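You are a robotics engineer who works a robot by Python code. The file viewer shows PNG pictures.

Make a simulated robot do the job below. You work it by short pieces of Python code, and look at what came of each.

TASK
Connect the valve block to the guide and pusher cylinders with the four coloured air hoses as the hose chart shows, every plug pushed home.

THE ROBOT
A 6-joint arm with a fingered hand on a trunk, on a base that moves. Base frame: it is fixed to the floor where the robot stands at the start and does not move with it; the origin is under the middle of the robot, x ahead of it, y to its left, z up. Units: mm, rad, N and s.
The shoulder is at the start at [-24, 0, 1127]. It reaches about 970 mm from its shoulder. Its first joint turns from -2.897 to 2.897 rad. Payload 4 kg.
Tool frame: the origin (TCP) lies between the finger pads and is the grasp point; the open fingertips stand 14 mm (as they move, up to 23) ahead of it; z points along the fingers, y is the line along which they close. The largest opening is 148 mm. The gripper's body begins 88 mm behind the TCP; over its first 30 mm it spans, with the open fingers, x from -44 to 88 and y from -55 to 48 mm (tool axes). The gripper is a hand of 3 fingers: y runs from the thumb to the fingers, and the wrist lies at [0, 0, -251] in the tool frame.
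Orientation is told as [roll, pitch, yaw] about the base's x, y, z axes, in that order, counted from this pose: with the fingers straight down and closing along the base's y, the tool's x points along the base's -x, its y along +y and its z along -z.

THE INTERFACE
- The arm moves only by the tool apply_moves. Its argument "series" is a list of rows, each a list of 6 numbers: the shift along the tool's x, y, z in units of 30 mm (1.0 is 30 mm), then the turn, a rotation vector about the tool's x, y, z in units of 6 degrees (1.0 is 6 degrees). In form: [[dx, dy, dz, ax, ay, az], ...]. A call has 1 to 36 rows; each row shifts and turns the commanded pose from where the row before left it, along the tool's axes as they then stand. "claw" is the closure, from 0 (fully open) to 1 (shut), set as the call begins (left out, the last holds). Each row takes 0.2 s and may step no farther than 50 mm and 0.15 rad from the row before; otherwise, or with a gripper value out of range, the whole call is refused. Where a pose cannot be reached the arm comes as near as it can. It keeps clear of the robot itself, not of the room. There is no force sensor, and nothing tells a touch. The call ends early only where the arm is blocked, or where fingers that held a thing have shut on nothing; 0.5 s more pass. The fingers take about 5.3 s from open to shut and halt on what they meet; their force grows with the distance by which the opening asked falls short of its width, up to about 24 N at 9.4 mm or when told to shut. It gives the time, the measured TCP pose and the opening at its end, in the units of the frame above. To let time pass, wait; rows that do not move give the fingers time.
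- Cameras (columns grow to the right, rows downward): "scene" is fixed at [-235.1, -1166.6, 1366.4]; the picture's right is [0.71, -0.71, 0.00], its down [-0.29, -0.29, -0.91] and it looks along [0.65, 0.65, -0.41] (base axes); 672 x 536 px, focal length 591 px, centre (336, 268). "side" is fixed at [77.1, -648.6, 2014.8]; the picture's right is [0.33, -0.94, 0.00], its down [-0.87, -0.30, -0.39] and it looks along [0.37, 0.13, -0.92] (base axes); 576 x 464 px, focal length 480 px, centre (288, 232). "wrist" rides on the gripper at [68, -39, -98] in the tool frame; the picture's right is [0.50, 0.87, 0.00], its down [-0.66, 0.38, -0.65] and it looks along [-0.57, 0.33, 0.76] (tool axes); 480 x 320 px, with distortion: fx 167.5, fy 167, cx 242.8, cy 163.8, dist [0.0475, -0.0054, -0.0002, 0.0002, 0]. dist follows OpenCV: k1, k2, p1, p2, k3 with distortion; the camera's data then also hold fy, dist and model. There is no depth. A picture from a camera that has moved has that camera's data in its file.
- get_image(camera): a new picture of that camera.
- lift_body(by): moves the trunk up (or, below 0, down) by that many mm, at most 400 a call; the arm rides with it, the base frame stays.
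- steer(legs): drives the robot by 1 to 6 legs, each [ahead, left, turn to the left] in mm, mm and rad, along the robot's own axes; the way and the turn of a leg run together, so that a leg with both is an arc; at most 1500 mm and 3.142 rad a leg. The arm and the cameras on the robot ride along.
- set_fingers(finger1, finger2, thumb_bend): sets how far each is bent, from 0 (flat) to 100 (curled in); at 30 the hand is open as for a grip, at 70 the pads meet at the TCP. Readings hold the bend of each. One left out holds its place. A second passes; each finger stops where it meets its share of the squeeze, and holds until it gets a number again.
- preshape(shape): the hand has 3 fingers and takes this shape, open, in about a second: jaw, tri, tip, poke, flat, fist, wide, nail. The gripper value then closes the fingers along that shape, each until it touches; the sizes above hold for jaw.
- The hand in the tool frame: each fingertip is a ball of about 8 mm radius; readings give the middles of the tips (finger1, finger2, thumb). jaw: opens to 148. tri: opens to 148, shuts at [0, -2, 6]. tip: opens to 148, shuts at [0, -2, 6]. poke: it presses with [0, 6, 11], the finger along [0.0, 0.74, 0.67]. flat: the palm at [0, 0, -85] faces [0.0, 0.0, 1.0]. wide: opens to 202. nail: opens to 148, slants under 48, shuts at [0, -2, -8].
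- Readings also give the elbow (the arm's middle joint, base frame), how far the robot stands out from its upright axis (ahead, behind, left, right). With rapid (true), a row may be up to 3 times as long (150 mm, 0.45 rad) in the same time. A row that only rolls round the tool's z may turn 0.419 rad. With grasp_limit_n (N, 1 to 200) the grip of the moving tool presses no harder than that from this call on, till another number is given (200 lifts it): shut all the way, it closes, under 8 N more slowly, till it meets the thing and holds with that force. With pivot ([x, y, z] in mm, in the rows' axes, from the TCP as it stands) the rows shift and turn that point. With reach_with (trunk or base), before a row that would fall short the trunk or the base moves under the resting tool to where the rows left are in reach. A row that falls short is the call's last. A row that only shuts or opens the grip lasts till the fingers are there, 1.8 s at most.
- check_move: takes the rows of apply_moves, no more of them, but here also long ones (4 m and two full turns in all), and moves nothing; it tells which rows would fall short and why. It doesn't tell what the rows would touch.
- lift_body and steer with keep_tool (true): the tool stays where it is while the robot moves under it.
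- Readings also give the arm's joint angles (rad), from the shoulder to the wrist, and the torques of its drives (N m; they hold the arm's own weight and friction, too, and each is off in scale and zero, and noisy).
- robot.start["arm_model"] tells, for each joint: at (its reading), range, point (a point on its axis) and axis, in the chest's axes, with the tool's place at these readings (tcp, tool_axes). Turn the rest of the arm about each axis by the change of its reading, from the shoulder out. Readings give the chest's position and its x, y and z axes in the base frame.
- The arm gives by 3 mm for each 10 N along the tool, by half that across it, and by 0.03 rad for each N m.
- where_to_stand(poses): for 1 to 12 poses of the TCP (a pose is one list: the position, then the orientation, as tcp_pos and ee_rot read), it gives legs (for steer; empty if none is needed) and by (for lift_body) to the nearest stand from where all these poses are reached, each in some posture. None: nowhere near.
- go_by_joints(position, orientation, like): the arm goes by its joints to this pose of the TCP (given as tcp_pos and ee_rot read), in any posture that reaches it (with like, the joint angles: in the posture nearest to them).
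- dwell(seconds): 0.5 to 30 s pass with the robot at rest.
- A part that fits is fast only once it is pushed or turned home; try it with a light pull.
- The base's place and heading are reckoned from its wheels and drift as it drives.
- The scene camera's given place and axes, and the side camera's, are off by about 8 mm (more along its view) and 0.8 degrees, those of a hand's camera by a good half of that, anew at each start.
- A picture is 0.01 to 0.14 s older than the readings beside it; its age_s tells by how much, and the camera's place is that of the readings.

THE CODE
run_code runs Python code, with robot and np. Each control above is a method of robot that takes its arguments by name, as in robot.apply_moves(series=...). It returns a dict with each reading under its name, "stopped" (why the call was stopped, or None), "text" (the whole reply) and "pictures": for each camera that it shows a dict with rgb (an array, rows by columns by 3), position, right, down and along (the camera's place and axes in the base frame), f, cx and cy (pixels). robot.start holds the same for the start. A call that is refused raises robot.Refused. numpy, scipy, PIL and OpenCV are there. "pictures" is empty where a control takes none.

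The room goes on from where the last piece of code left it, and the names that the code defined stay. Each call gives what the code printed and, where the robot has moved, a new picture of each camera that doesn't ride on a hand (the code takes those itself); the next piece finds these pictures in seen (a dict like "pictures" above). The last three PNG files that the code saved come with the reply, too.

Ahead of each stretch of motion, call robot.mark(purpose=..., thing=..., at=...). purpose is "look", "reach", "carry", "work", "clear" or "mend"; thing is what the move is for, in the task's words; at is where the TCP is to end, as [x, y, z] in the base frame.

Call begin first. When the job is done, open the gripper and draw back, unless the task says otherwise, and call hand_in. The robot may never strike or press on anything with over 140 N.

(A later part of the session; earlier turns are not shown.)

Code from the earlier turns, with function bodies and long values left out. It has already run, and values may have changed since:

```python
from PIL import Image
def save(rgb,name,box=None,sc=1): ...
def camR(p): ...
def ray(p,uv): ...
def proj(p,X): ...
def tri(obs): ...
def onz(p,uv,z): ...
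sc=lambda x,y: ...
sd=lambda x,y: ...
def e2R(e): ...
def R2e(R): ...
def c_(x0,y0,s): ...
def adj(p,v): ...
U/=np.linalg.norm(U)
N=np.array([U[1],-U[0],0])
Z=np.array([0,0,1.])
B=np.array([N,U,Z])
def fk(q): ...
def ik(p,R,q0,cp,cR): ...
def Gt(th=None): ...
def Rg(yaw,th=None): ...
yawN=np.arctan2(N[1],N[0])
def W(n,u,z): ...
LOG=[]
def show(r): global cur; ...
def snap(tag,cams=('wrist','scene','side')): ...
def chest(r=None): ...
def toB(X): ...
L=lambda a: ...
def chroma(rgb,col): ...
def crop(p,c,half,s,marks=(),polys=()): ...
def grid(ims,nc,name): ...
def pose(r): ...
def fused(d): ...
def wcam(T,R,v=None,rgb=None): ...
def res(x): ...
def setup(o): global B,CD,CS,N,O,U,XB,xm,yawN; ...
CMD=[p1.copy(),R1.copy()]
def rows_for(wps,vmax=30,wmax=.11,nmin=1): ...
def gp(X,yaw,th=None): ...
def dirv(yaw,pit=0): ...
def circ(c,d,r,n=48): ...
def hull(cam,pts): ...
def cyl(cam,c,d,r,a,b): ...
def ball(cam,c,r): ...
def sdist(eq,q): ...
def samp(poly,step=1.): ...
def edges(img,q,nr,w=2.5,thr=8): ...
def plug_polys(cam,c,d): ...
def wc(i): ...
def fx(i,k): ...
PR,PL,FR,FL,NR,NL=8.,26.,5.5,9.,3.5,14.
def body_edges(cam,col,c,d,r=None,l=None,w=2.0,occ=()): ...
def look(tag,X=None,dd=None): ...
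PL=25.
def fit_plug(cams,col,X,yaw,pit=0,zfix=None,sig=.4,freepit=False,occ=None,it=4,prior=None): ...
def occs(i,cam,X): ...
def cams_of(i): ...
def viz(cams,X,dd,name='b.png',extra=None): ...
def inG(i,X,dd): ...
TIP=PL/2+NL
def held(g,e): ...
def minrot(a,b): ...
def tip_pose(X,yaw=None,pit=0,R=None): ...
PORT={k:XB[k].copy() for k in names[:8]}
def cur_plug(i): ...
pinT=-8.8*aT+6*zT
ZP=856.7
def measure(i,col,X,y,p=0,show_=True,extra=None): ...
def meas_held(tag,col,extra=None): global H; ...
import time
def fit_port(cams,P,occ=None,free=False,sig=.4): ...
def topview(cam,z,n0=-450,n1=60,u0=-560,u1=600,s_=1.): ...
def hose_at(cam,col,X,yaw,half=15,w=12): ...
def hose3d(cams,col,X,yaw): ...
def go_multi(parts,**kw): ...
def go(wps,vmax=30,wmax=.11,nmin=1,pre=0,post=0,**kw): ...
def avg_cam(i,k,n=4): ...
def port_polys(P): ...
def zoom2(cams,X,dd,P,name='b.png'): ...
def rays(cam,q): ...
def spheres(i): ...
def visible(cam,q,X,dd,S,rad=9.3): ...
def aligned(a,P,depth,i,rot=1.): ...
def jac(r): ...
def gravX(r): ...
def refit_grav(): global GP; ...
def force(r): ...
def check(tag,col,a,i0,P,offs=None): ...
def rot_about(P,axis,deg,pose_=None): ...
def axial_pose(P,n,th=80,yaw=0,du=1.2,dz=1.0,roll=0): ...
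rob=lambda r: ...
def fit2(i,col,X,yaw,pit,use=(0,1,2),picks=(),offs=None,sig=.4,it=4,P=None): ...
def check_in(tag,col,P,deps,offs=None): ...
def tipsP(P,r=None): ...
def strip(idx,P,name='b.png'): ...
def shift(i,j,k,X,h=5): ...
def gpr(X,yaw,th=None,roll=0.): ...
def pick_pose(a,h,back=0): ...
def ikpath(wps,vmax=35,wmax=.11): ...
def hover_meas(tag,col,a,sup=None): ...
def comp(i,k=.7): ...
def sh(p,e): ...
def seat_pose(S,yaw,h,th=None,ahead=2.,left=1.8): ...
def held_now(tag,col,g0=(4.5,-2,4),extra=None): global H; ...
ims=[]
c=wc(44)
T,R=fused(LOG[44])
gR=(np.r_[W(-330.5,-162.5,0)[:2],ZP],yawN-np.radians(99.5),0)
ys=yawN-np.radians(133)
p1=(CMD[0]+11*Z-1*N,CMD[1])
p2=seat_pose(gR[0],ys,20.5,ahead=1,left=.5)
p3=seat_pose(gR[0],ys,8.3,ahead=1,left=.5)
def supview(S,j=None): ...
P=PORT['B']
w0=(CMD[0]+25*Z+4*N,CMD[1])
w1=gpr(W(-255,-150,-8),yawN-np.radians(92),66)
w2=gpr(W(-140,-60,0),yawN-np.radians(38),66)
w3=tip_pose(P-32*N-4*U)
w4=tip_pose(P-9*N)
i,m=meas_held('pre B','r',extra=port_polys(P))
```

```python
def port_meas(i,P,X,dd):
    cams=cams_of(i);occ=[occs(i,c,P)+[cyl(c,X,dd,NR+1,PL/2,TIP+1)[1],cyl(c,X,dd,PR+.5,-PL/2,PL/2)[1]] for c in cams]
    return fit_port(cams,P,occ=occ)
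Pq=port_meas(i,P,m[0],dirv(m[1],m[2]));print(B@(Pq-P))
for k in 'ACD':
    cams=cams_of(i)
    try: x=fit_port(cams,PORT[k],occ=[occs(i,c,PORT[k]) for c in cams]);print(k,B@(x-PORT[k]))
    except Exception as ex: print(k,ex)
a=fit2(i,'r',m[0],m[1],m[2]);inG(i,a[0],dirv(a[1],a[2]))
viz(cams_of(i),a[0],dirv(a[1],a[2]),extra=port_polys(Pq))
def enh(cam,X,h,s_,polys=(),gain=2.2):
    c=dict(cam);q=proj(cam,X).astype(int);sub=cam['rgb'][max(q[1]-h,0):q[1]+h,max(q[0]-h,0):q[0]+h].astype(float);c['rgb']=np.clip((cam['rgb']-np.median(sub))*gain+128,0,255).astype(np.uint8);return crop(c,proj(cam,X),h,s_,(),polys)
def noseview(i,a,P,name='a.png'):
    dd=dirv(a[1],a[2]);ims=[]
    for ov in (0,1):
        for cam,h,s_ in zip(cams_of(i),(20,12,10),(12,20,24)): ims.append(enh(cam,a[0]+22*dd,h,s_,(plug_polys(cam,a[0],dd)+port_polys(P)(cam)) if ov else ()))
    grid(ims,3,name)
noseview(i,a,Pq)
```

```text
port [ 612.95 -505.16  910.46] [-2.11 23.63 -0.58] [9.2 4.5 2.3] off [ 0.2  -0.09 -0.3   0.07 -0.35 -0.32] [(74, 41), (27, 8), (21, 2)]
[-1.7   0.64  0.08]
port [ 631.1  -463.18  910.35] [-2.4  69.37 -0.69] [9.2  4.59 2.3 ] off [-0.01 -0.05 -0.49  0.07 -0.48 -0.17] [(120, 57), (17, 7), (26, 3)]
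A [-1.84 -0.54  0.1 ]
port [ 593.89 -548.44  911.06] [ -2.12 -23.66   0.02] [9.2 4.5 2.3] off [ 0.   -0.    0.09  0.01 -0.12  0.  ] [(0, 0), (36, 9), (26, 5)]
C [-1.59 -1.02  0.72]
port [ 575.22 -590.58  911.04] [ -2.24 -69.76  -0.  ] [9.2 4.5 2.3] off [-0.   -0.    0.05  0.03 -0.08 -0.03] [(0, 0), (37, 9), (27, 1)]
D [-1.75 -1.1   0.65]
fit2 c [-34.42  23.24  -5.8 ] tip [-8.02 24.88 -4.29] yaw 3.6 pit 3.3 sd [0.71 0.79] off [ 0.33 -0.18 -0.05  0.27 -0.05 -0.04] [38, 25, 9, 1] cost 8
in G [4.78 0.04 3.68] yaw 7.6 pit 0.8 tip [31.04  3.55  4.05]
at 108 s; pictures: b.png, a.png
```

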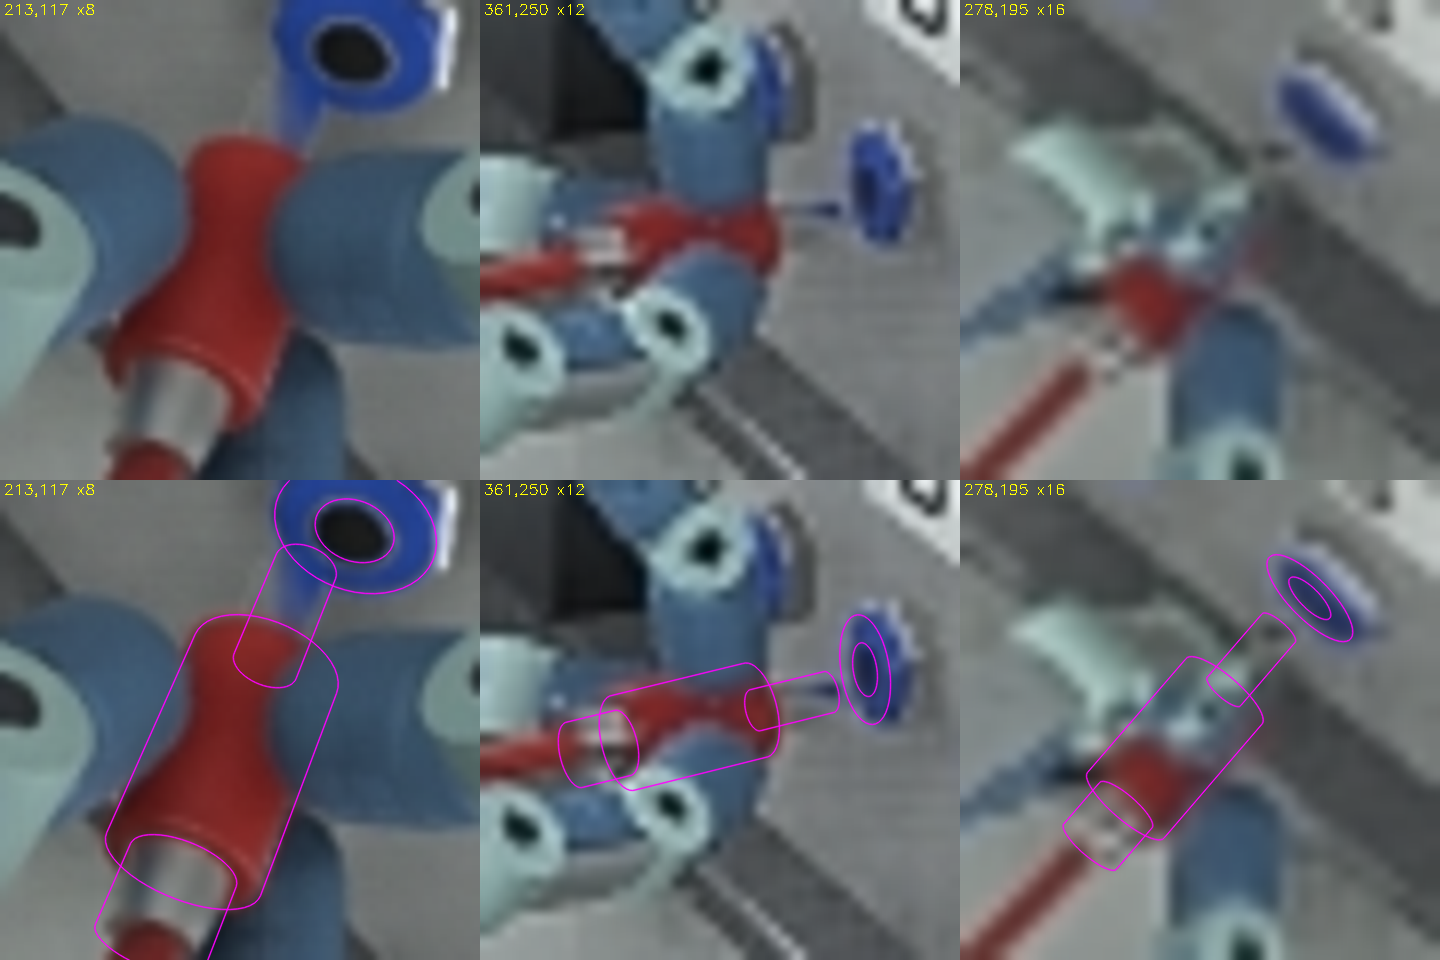

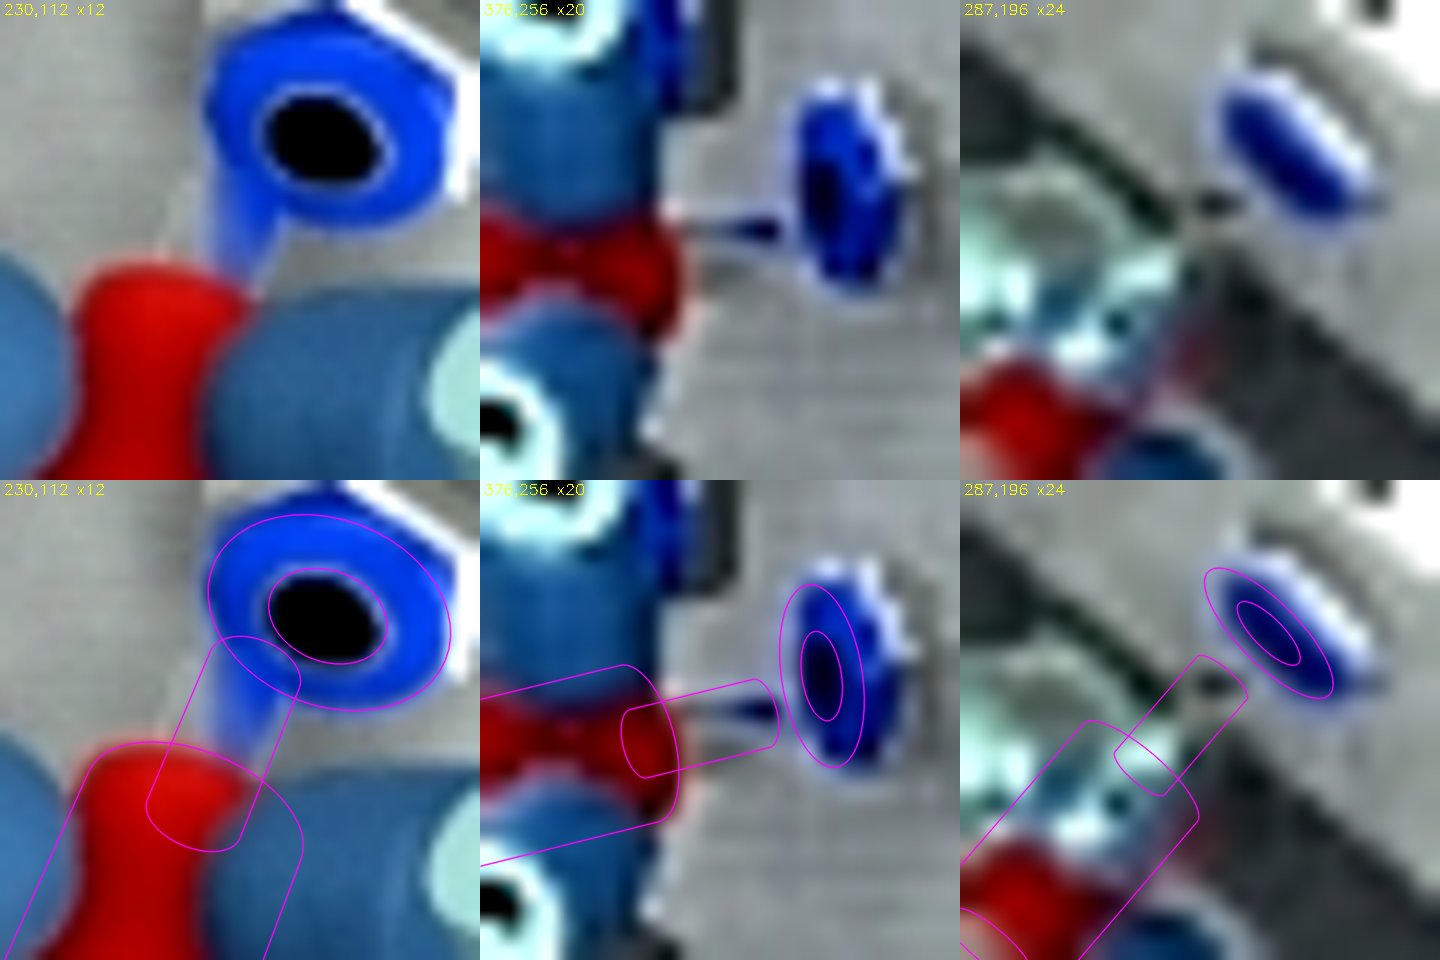

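```python
a=(a[0]-.1*Z,a[1]-np.radians(.6),a[2]-np.radians(.8))
t=aligned(a,Pq,-1.0,i);print(B@(t[0]-CMD[0]))
robot.mark(purpose='work',thing='red hose plug into valve B',at=L(t[0]+15*N))
go([t],nmin=3);print(force(cur))
i,a=check('mouth B','r',a,i,Pq,[.2,-.1,-.2,.1,-.2,-.2]);noseview(i,a,Pq)
```

```text
[5.14 0.72 5.6 ]
t 109.3 tcp [582.7, -490.9, 917.9] [0.802, 0.894, -2.748] stop None 
 bend [70.0, 67.0, 65.0] [[8.5, 5.2, 2.8], [-11.5, 7.9, 5.3], [-0.1, -15.9, 5.1]] 
 q [-0.023, 0.778, 0.0, 1.812, 0.208, -0.707, 0.948] tq [-0.15, -21.66, 0.18, -5.41, 0.06, -1.23, 0.0]
 rows 3 w 17.2 err(bench) [ 1.17  1.85 -1.23] [ 0.14 -0.02  0.2 ]
[ 1.04 -0.41 -0.26]
snap 47 mouth B
fused-cmd [ 0.82  1.83 -1.33] tips G [[5.3, -0.3, 18.3], [0.6, -12.6, 2.8], [-0.5, 13.7, 1.1]]
fit2 c [-29.68  23.97  -0.11] tip [-3.18 24.33  0.17] yaw 0.8 pit 0.6 sd [0.68 0.81] off [ 0.21 -0.19 -0.12  0.18 -0.14 -0.14] [37, 26, 10, 1] cost 7
in G [4.67 0.24 3.65] yaw 7.5 pit 0.4 tip [30.95  3.68  3.85]
tip-port [-1.07  0.7   0.75]
tips along [ 0.71 -5.72 -3.37]
at 111 s; pictures: scene, side, b.png, a.png
```

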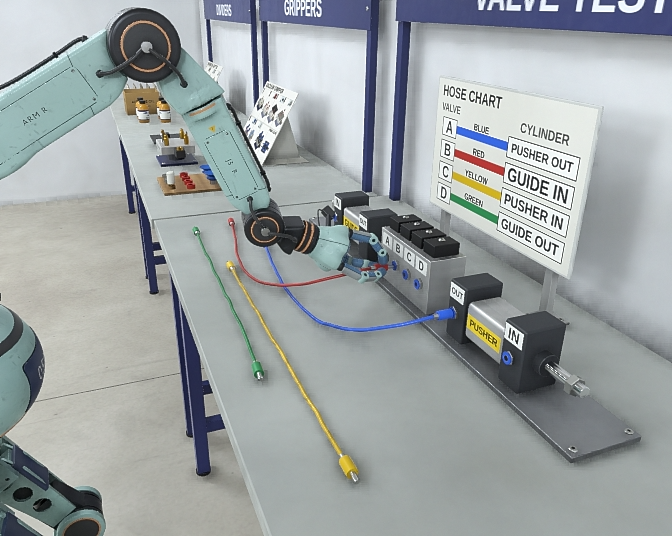

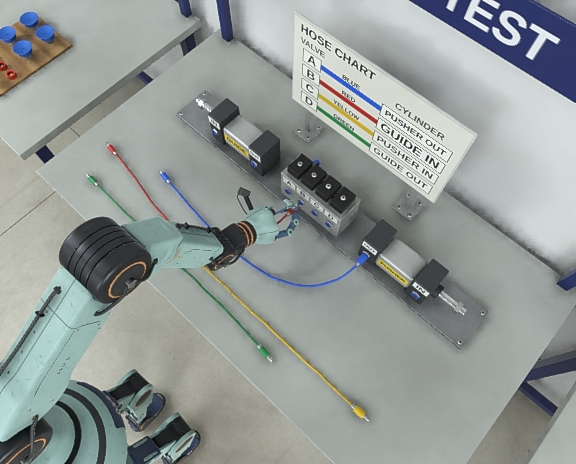

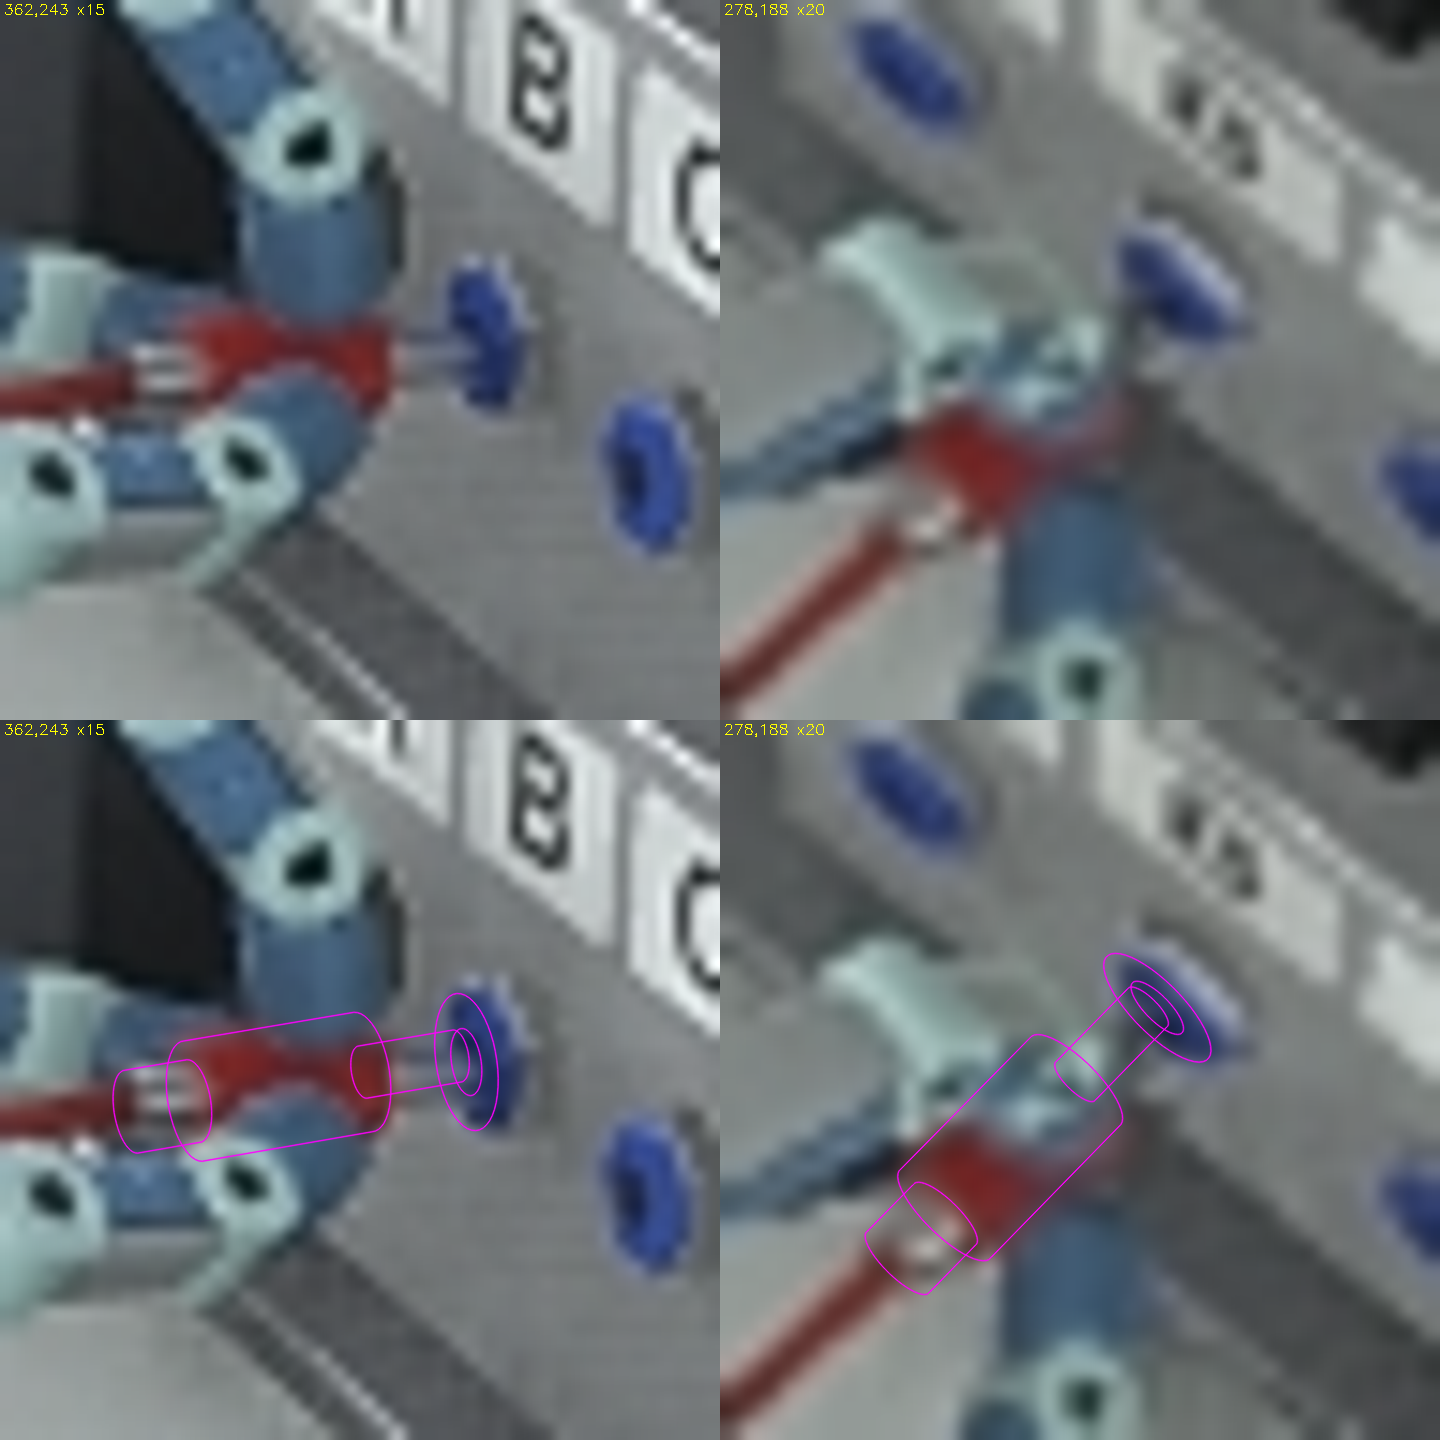

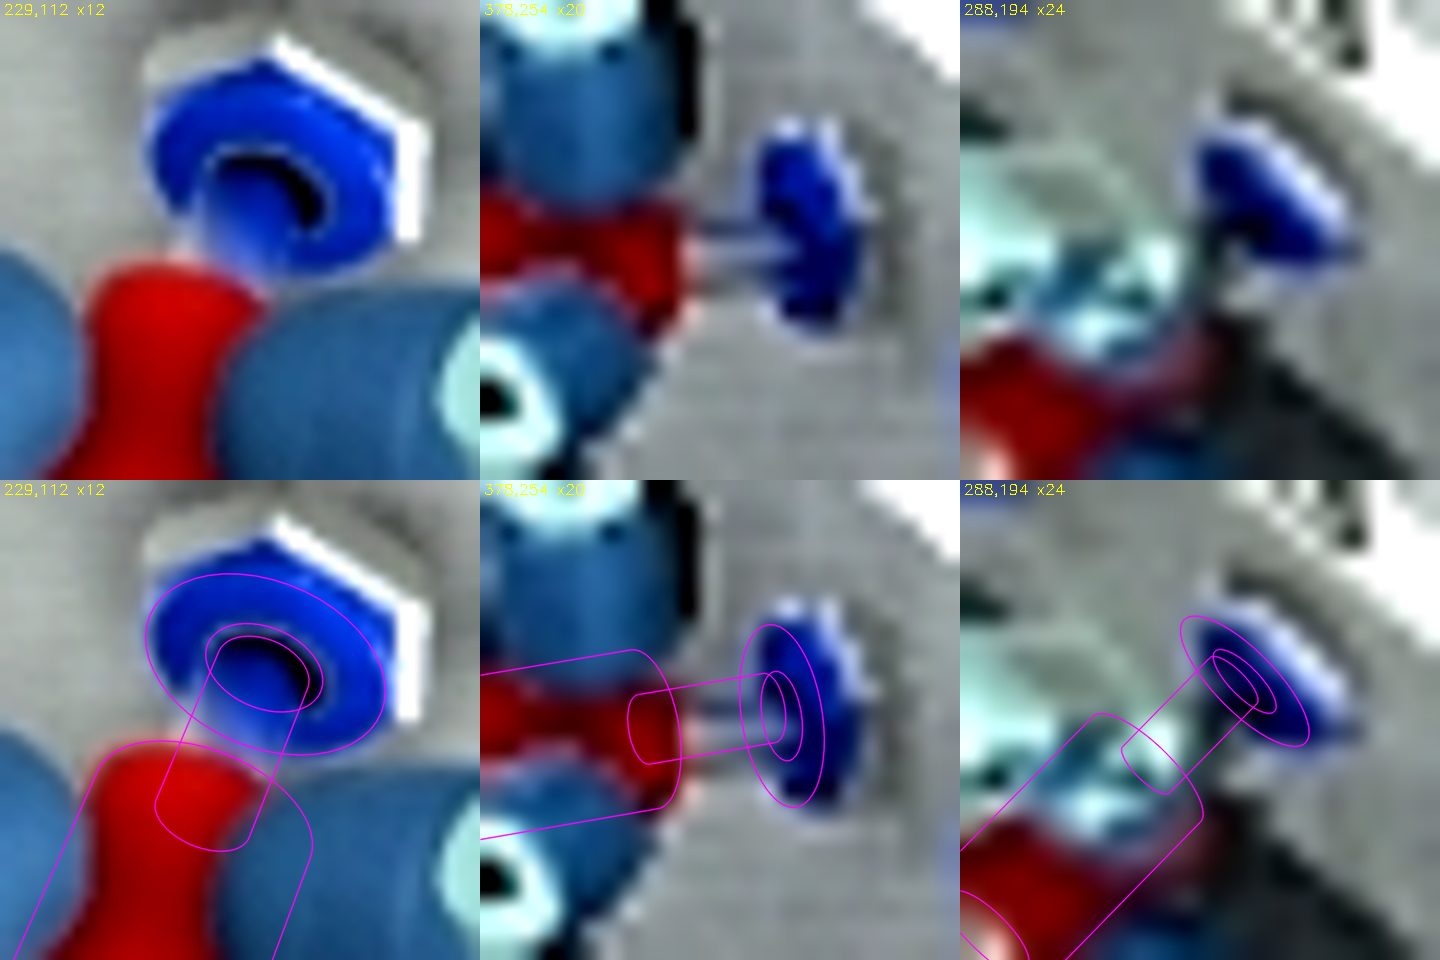

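```python
OFFB=[.2,-.1,-.2,.1,-.2,-.2]
go([(CMD[0]+12*N+.2*Z-.1*U,CMD[1])],nmin=4);tipsP(Pq)
i,a=check('in B','r',a,i,Pq,OFFB);noseview(i,a,Pq)
```

```text
t 115.2 tcp [590.1, -495.7, 918.7] [0.803, 0.892, -2.747] stop None 
 bend [70.0, 68.0, 65.0] [[8.5, 5.2, 2.8], [-10.7, 8.3, 4.0], [-0.1, -15.9, 5.1]] 
 q [-0.023, 0.789, 0.0, 1.777, 0.211, -0.682, 0.941] tq [0.38, -21.71, 0.06, -6.65, -0.13, -1.35, 0.08]
 rows 4 w 18.6 err(bench) [-2.13  0.53 -0.63] [0.03 0.04 0.21]
  tips [[-17.9, -1.6, 16.0], [-24.8, -13.2, 1.9], [-22.1, 12.9, -1.2]] mean [-21.6  -0.6   5.6] r [10.  13.5 15.9] F [ 5.5 -0.2 -1.8]
snap 48 in B
fused-cmd [-1.93  1.59 -0.87] tips G [[5.3, -0.3, 18.3], [-0.2, -12.5, 4.2], [-0.5, 13.7, 1.1]]
fit2 c [-21.51  23.56   1.12] tip [ 4.99 23.69  0.97] yaw 0.3 pit -0.3 sd [0.66 0.8 ] off [ 0.21 -0.15 -0.19  0.12 -0.17 -0.17] [42, 25, 11, 2] cost 9
in G [3.61 0.03 4.23] yaw 6.8 pit -0.5 tip [29.92  3.19  4.01]
tip-port [7.1  0.06 1.55]
tips along [ 1.58 -5.26 -2.4 ]
at 115 s; pictures: scene, side, b.png, a.png
```

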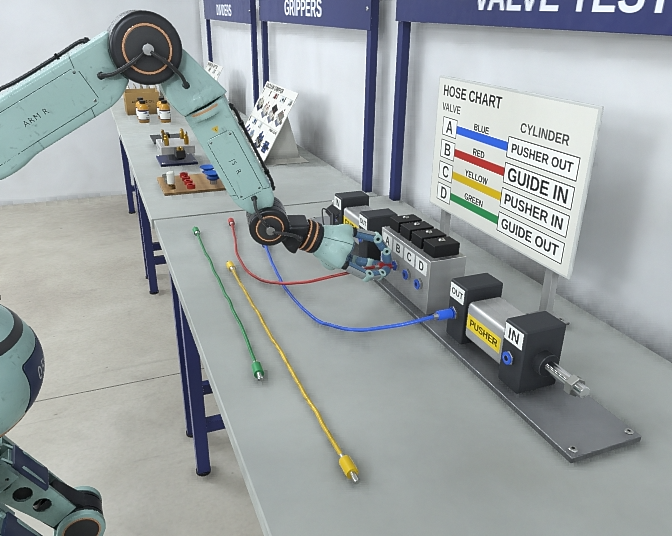

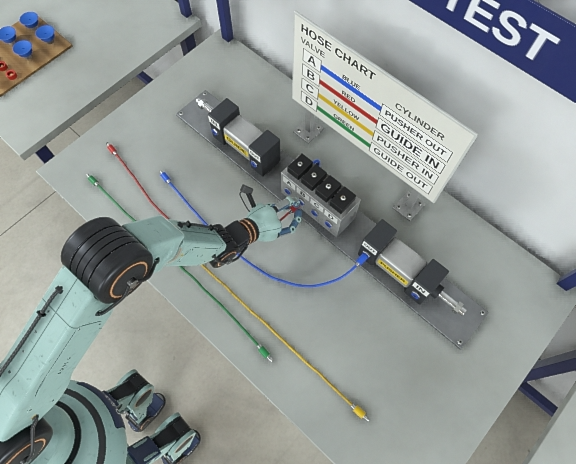

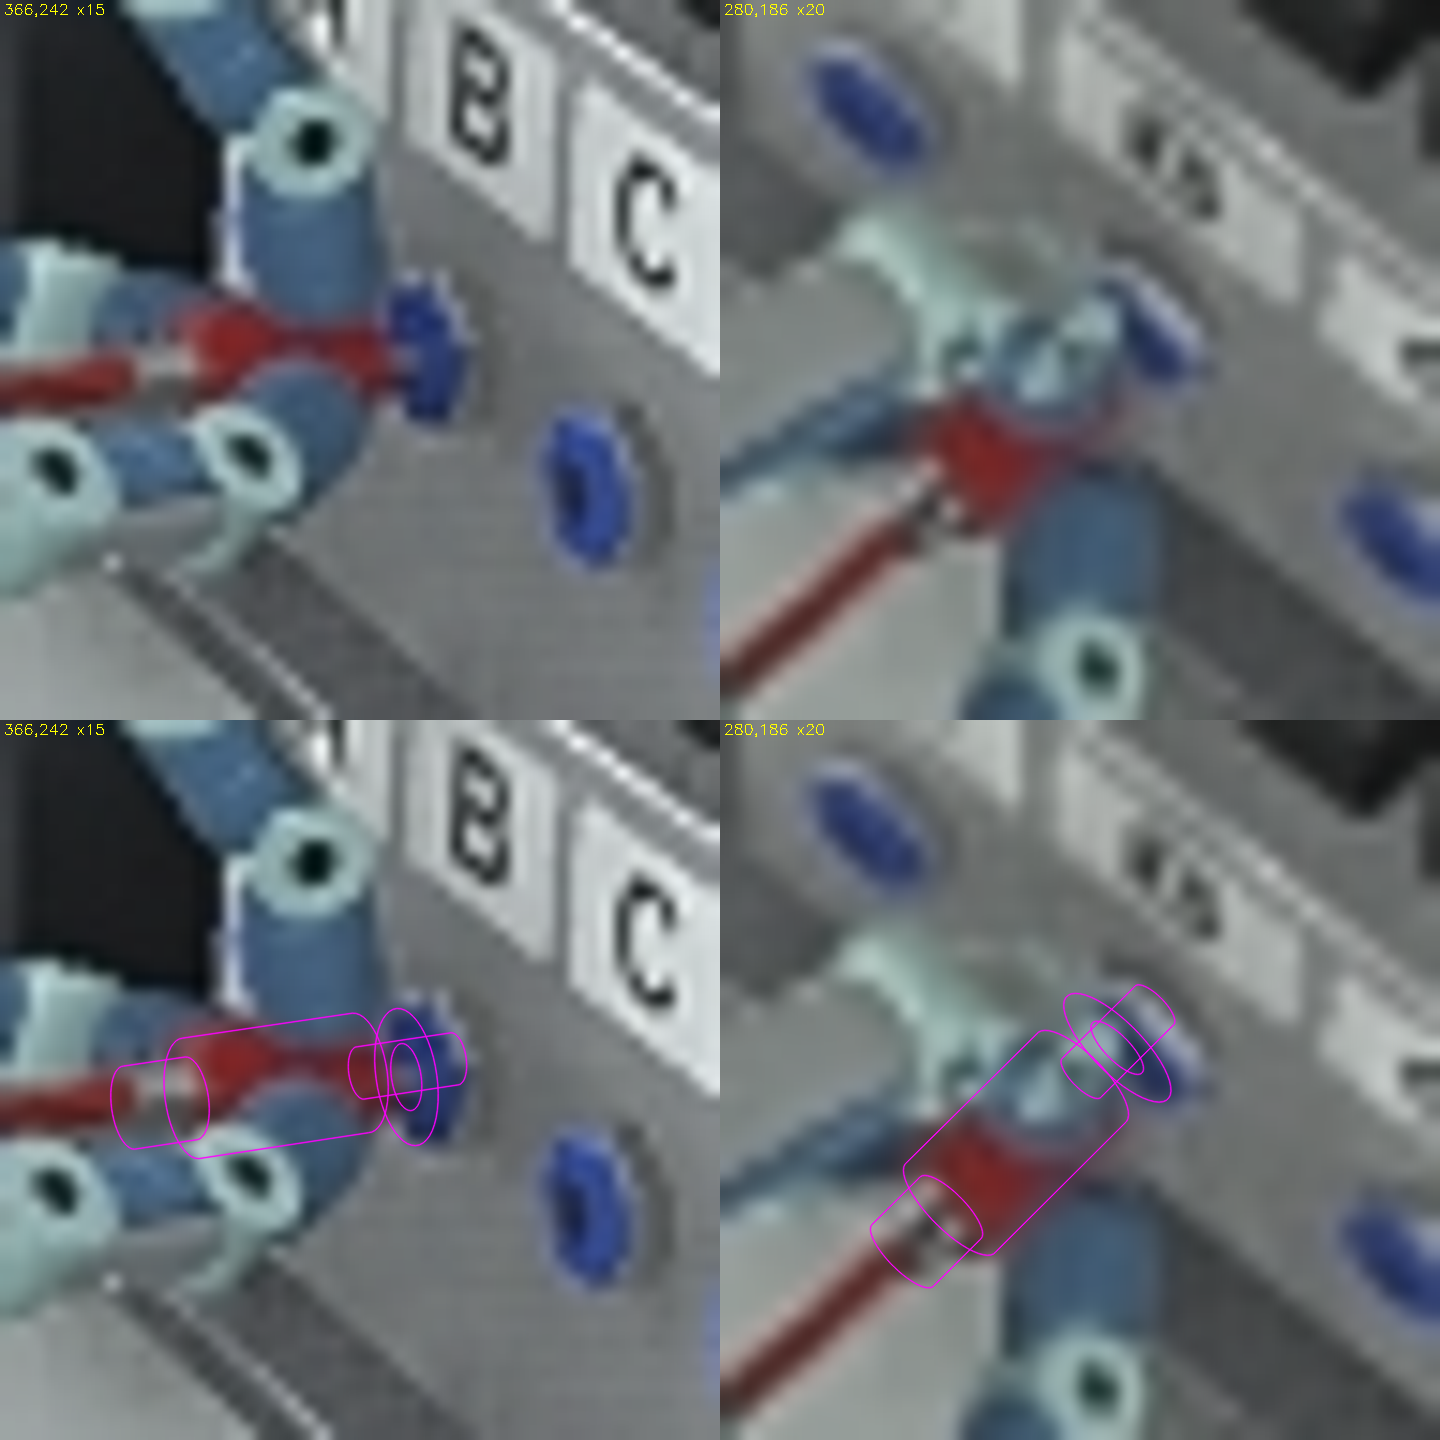

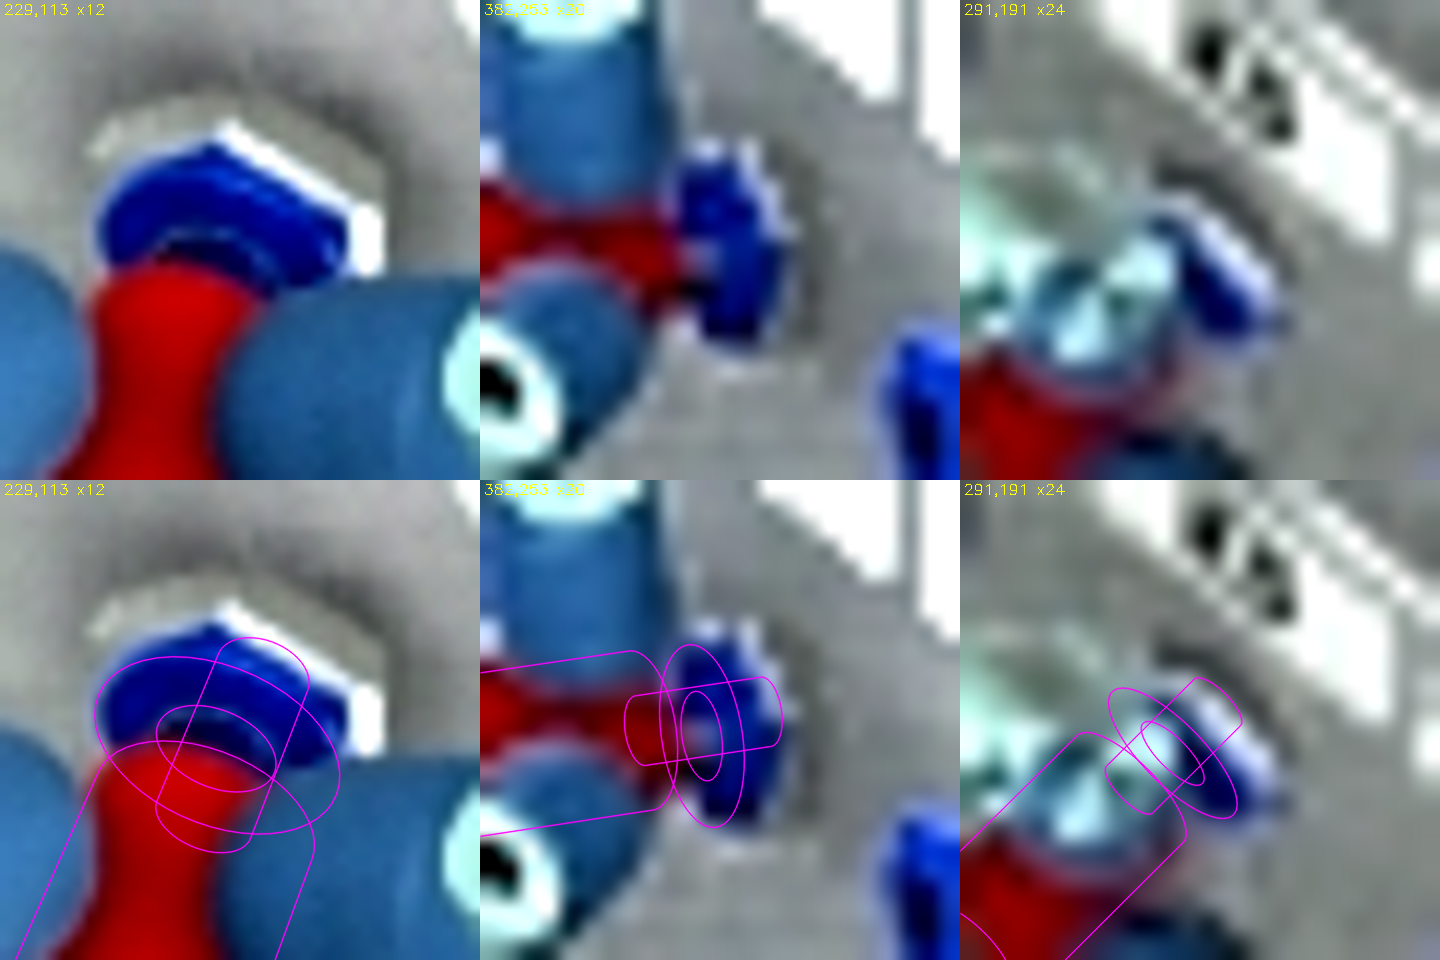

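```python
go([(CMD[0]+12*N-1.5*Z,CMD[1])],nmin=3,claw=1,grasp_limit_n=13);tipsP(Pq)
i,a=check('push B','r',a,i,Pq,OFFB);noseview(i,a,Pq)
```

```text
t 116.3 tcp [601.4, -497.2, 921.3] [0.808, 0.894, -2.741] stop None 
 bend [73.0, 71.0, 65.0] [[4.3, -0.3, -0.1], [-4.8, 8.8, 3.2], [0.4, -13.0, 4.2]] 
 q [-0.023, 0.805, 0.0, 1.73, 0.22, -0.654, 0.93] tq [1.93, -18.77, 0.17, -5.22, 0.23, -0.3, 0.09]
 rows 3 w 16.2 err(bench) [-3.18  3.71  3.47] [-0.01 -0.17  0.33]
  tips [[-12.1, 4.9, 14.1], [-12.0, -7.7, 9.7], [-11.4, 13.9, 3.5]] mean [-11.8   3.7   9.1] r [ 4.3 10.  13. ] F [ 7.2 -2.2 -7.4]
snap 49 push B
fused-cmd [-2.69  3.27  3.4 ] tips G [[-0.1, 2.4, 13.8], [1.4, -10.0, 9.4], [-0.5, 11.5, 3.2]]
fit2 c [-13.14  23.03  -1.68] tip [13.34 23.49 -0.99] yaw 1.0 pit 1.5 sd [8.34 8.29] off [ 0.24 -0.11 -0.2   0.1  -0.22 -0.22] [11, 0, 0, 1] cost 1
in G [ 0.95 -2.48 -1.35] yaw 7.6 pit 1.2 tip [27.22  1.   -0.81]
tip-port [15.45 -0.14 -0.41]
tips along [-0.05 -0.28  0.53]
at 116 s; pictures: scene, side, b.png, a.png
```

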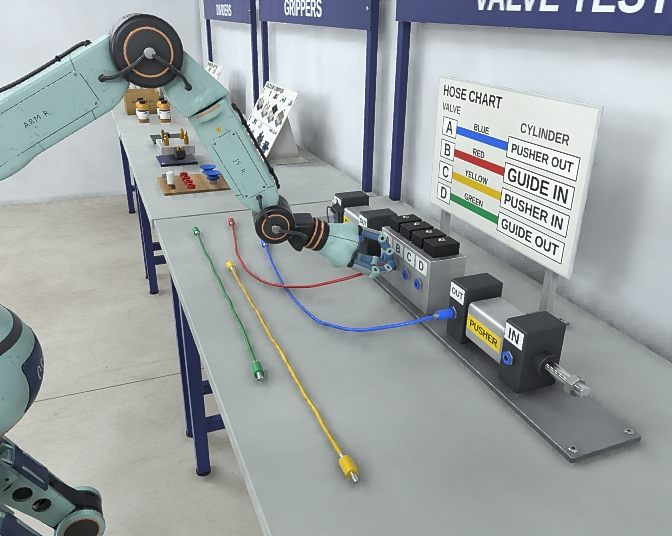

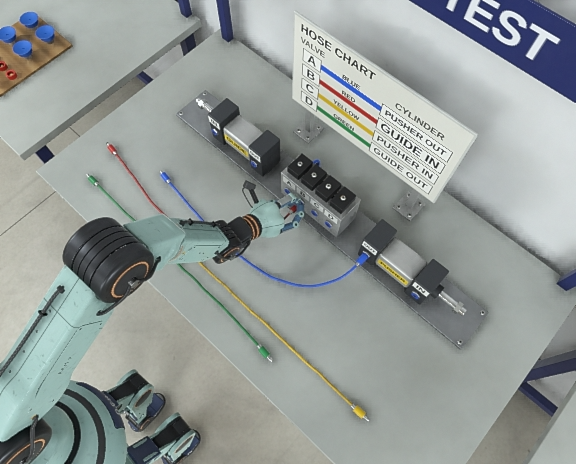

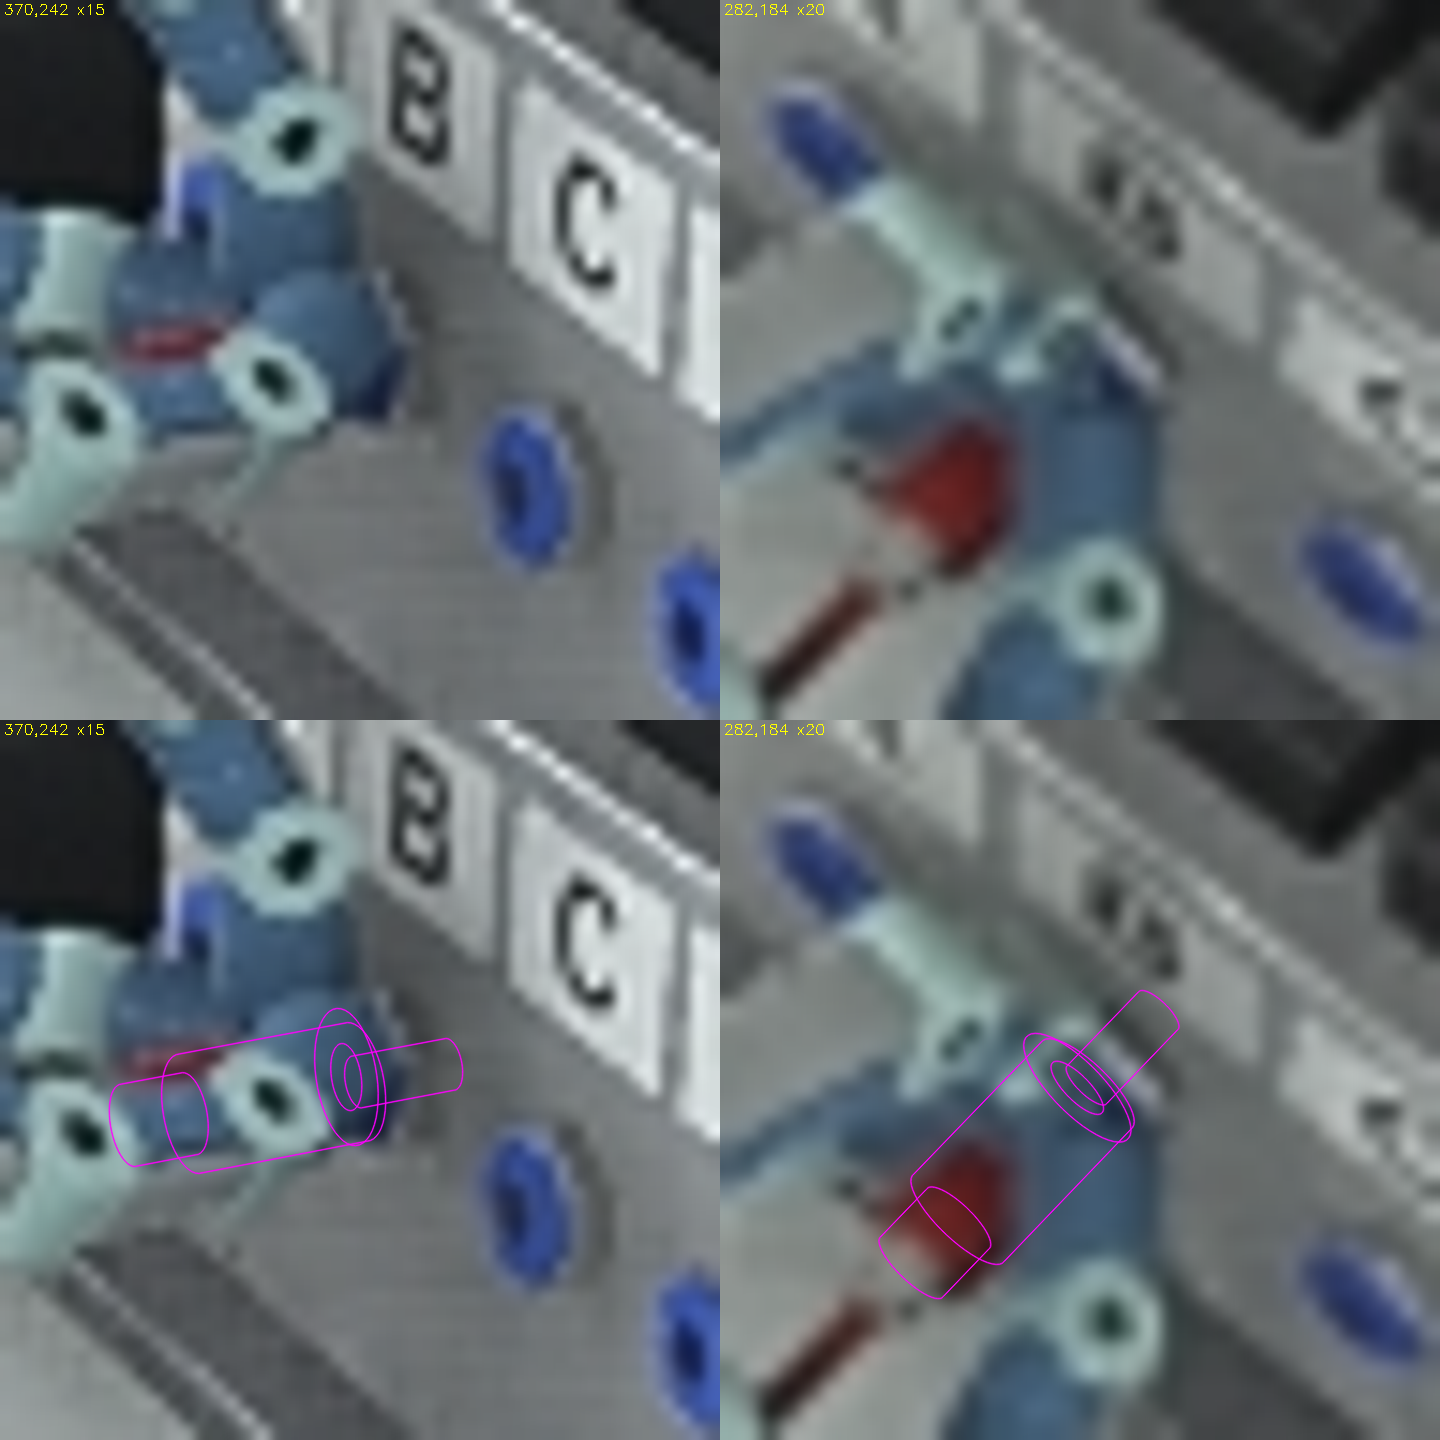

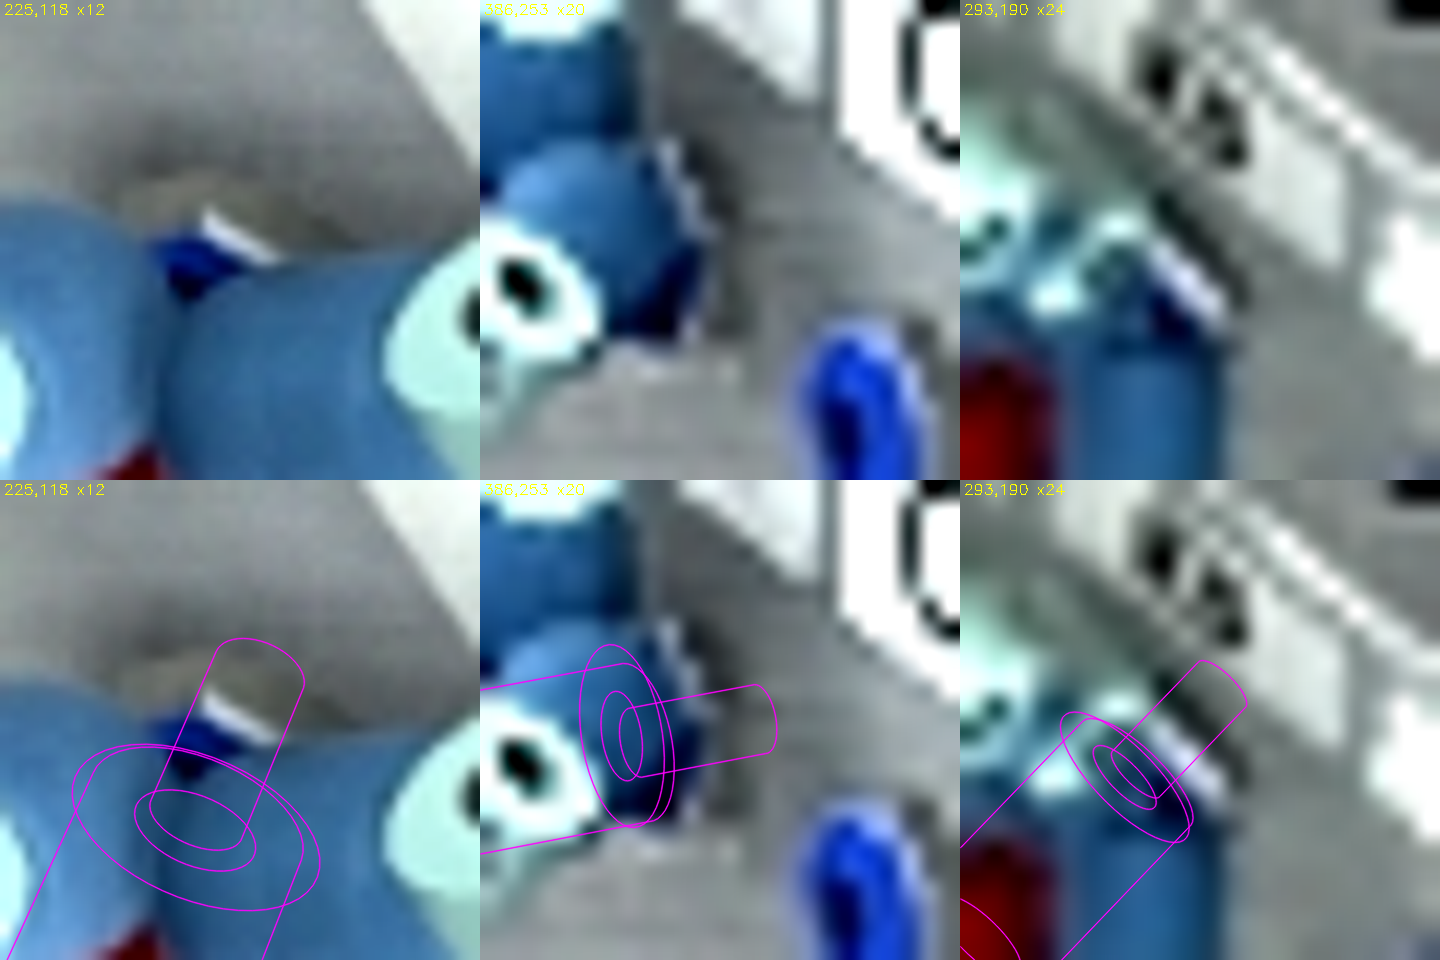

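```python
t=axial_pose(Pq,-25,85,0,du=-1.3,dz=1.6)
p1=(CMD[0]-9*N,CMD[1])
ikpath([p1,t])
go_multi([1,([p1],30,.11,2),([t],30,.11,4)],claw=0.84);tipsP(Pq)
i,a=check_in('axial B','r',Pq,[8.5],OFFB)
```

```text
rows 5 err 0.0 min [-0.02  0.81  0.    1.76 -0.03 -1.24  0.95] max [ 0.03  0.98  0.    1.81  0.2  -0.71  1.06] step [0.02 0.06 0.   0.03 0.08 0.18 0.05]
t 118.8 tcp [586.1, -494.2, 913.0] [1.397, 1.038, -2.132] stop None 
 bend [70.0, 68.0, 63.0] [[10.1, 3.3, 1.8], [-9.1, 11.4, 2.8], [0.4, -16.8, 3.7]] 
 q [0.033, 0.974, 0.0, 1.789, -0.031, -1.234, 1.058] tq [0.65, -18.49, 0.16, -1.86, -0.05, -0.1, 0.09]
 rows 8 w 23.5 err(bench) [0.99 0.52 0.51] [-0.15  0.04  0.21]
  tips [[-26.3, 1.4, 12.7], [-26.3, -15.2, 0.2], [-26.1, 14.0, -5.8]] mean [-26.2   0.1   2.4] r [10.6 14.6 16.8] F [-1.5  0.3 -5.2]
snap 50 axial B
fused-cmd [1.02 1.16 1.05] tips G [[4.6, 2.2, 19.1], [0.0, -14.4, 7.4], [-1.7, 14.7, 1.7]]
fit2 c [-19.16  22.66  -2.74] tip [ 7.16 23.8   0.14] yaw 2.5 pit 6.2 sd [0.53 0.63] off [-1.46  0.55 -0.02  0.2  -0.09 -0.24] [34, 29, 12, 10] cost 12
  tip-port [9.27 0.17 0.73]
tips [[-26.3, 2.1, 13.3], [-26.3, -14.6, 0.7], [-26.1, 14.6, -5.3]]
at 119 s; pictures: scene, side, a.png, b.png
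```

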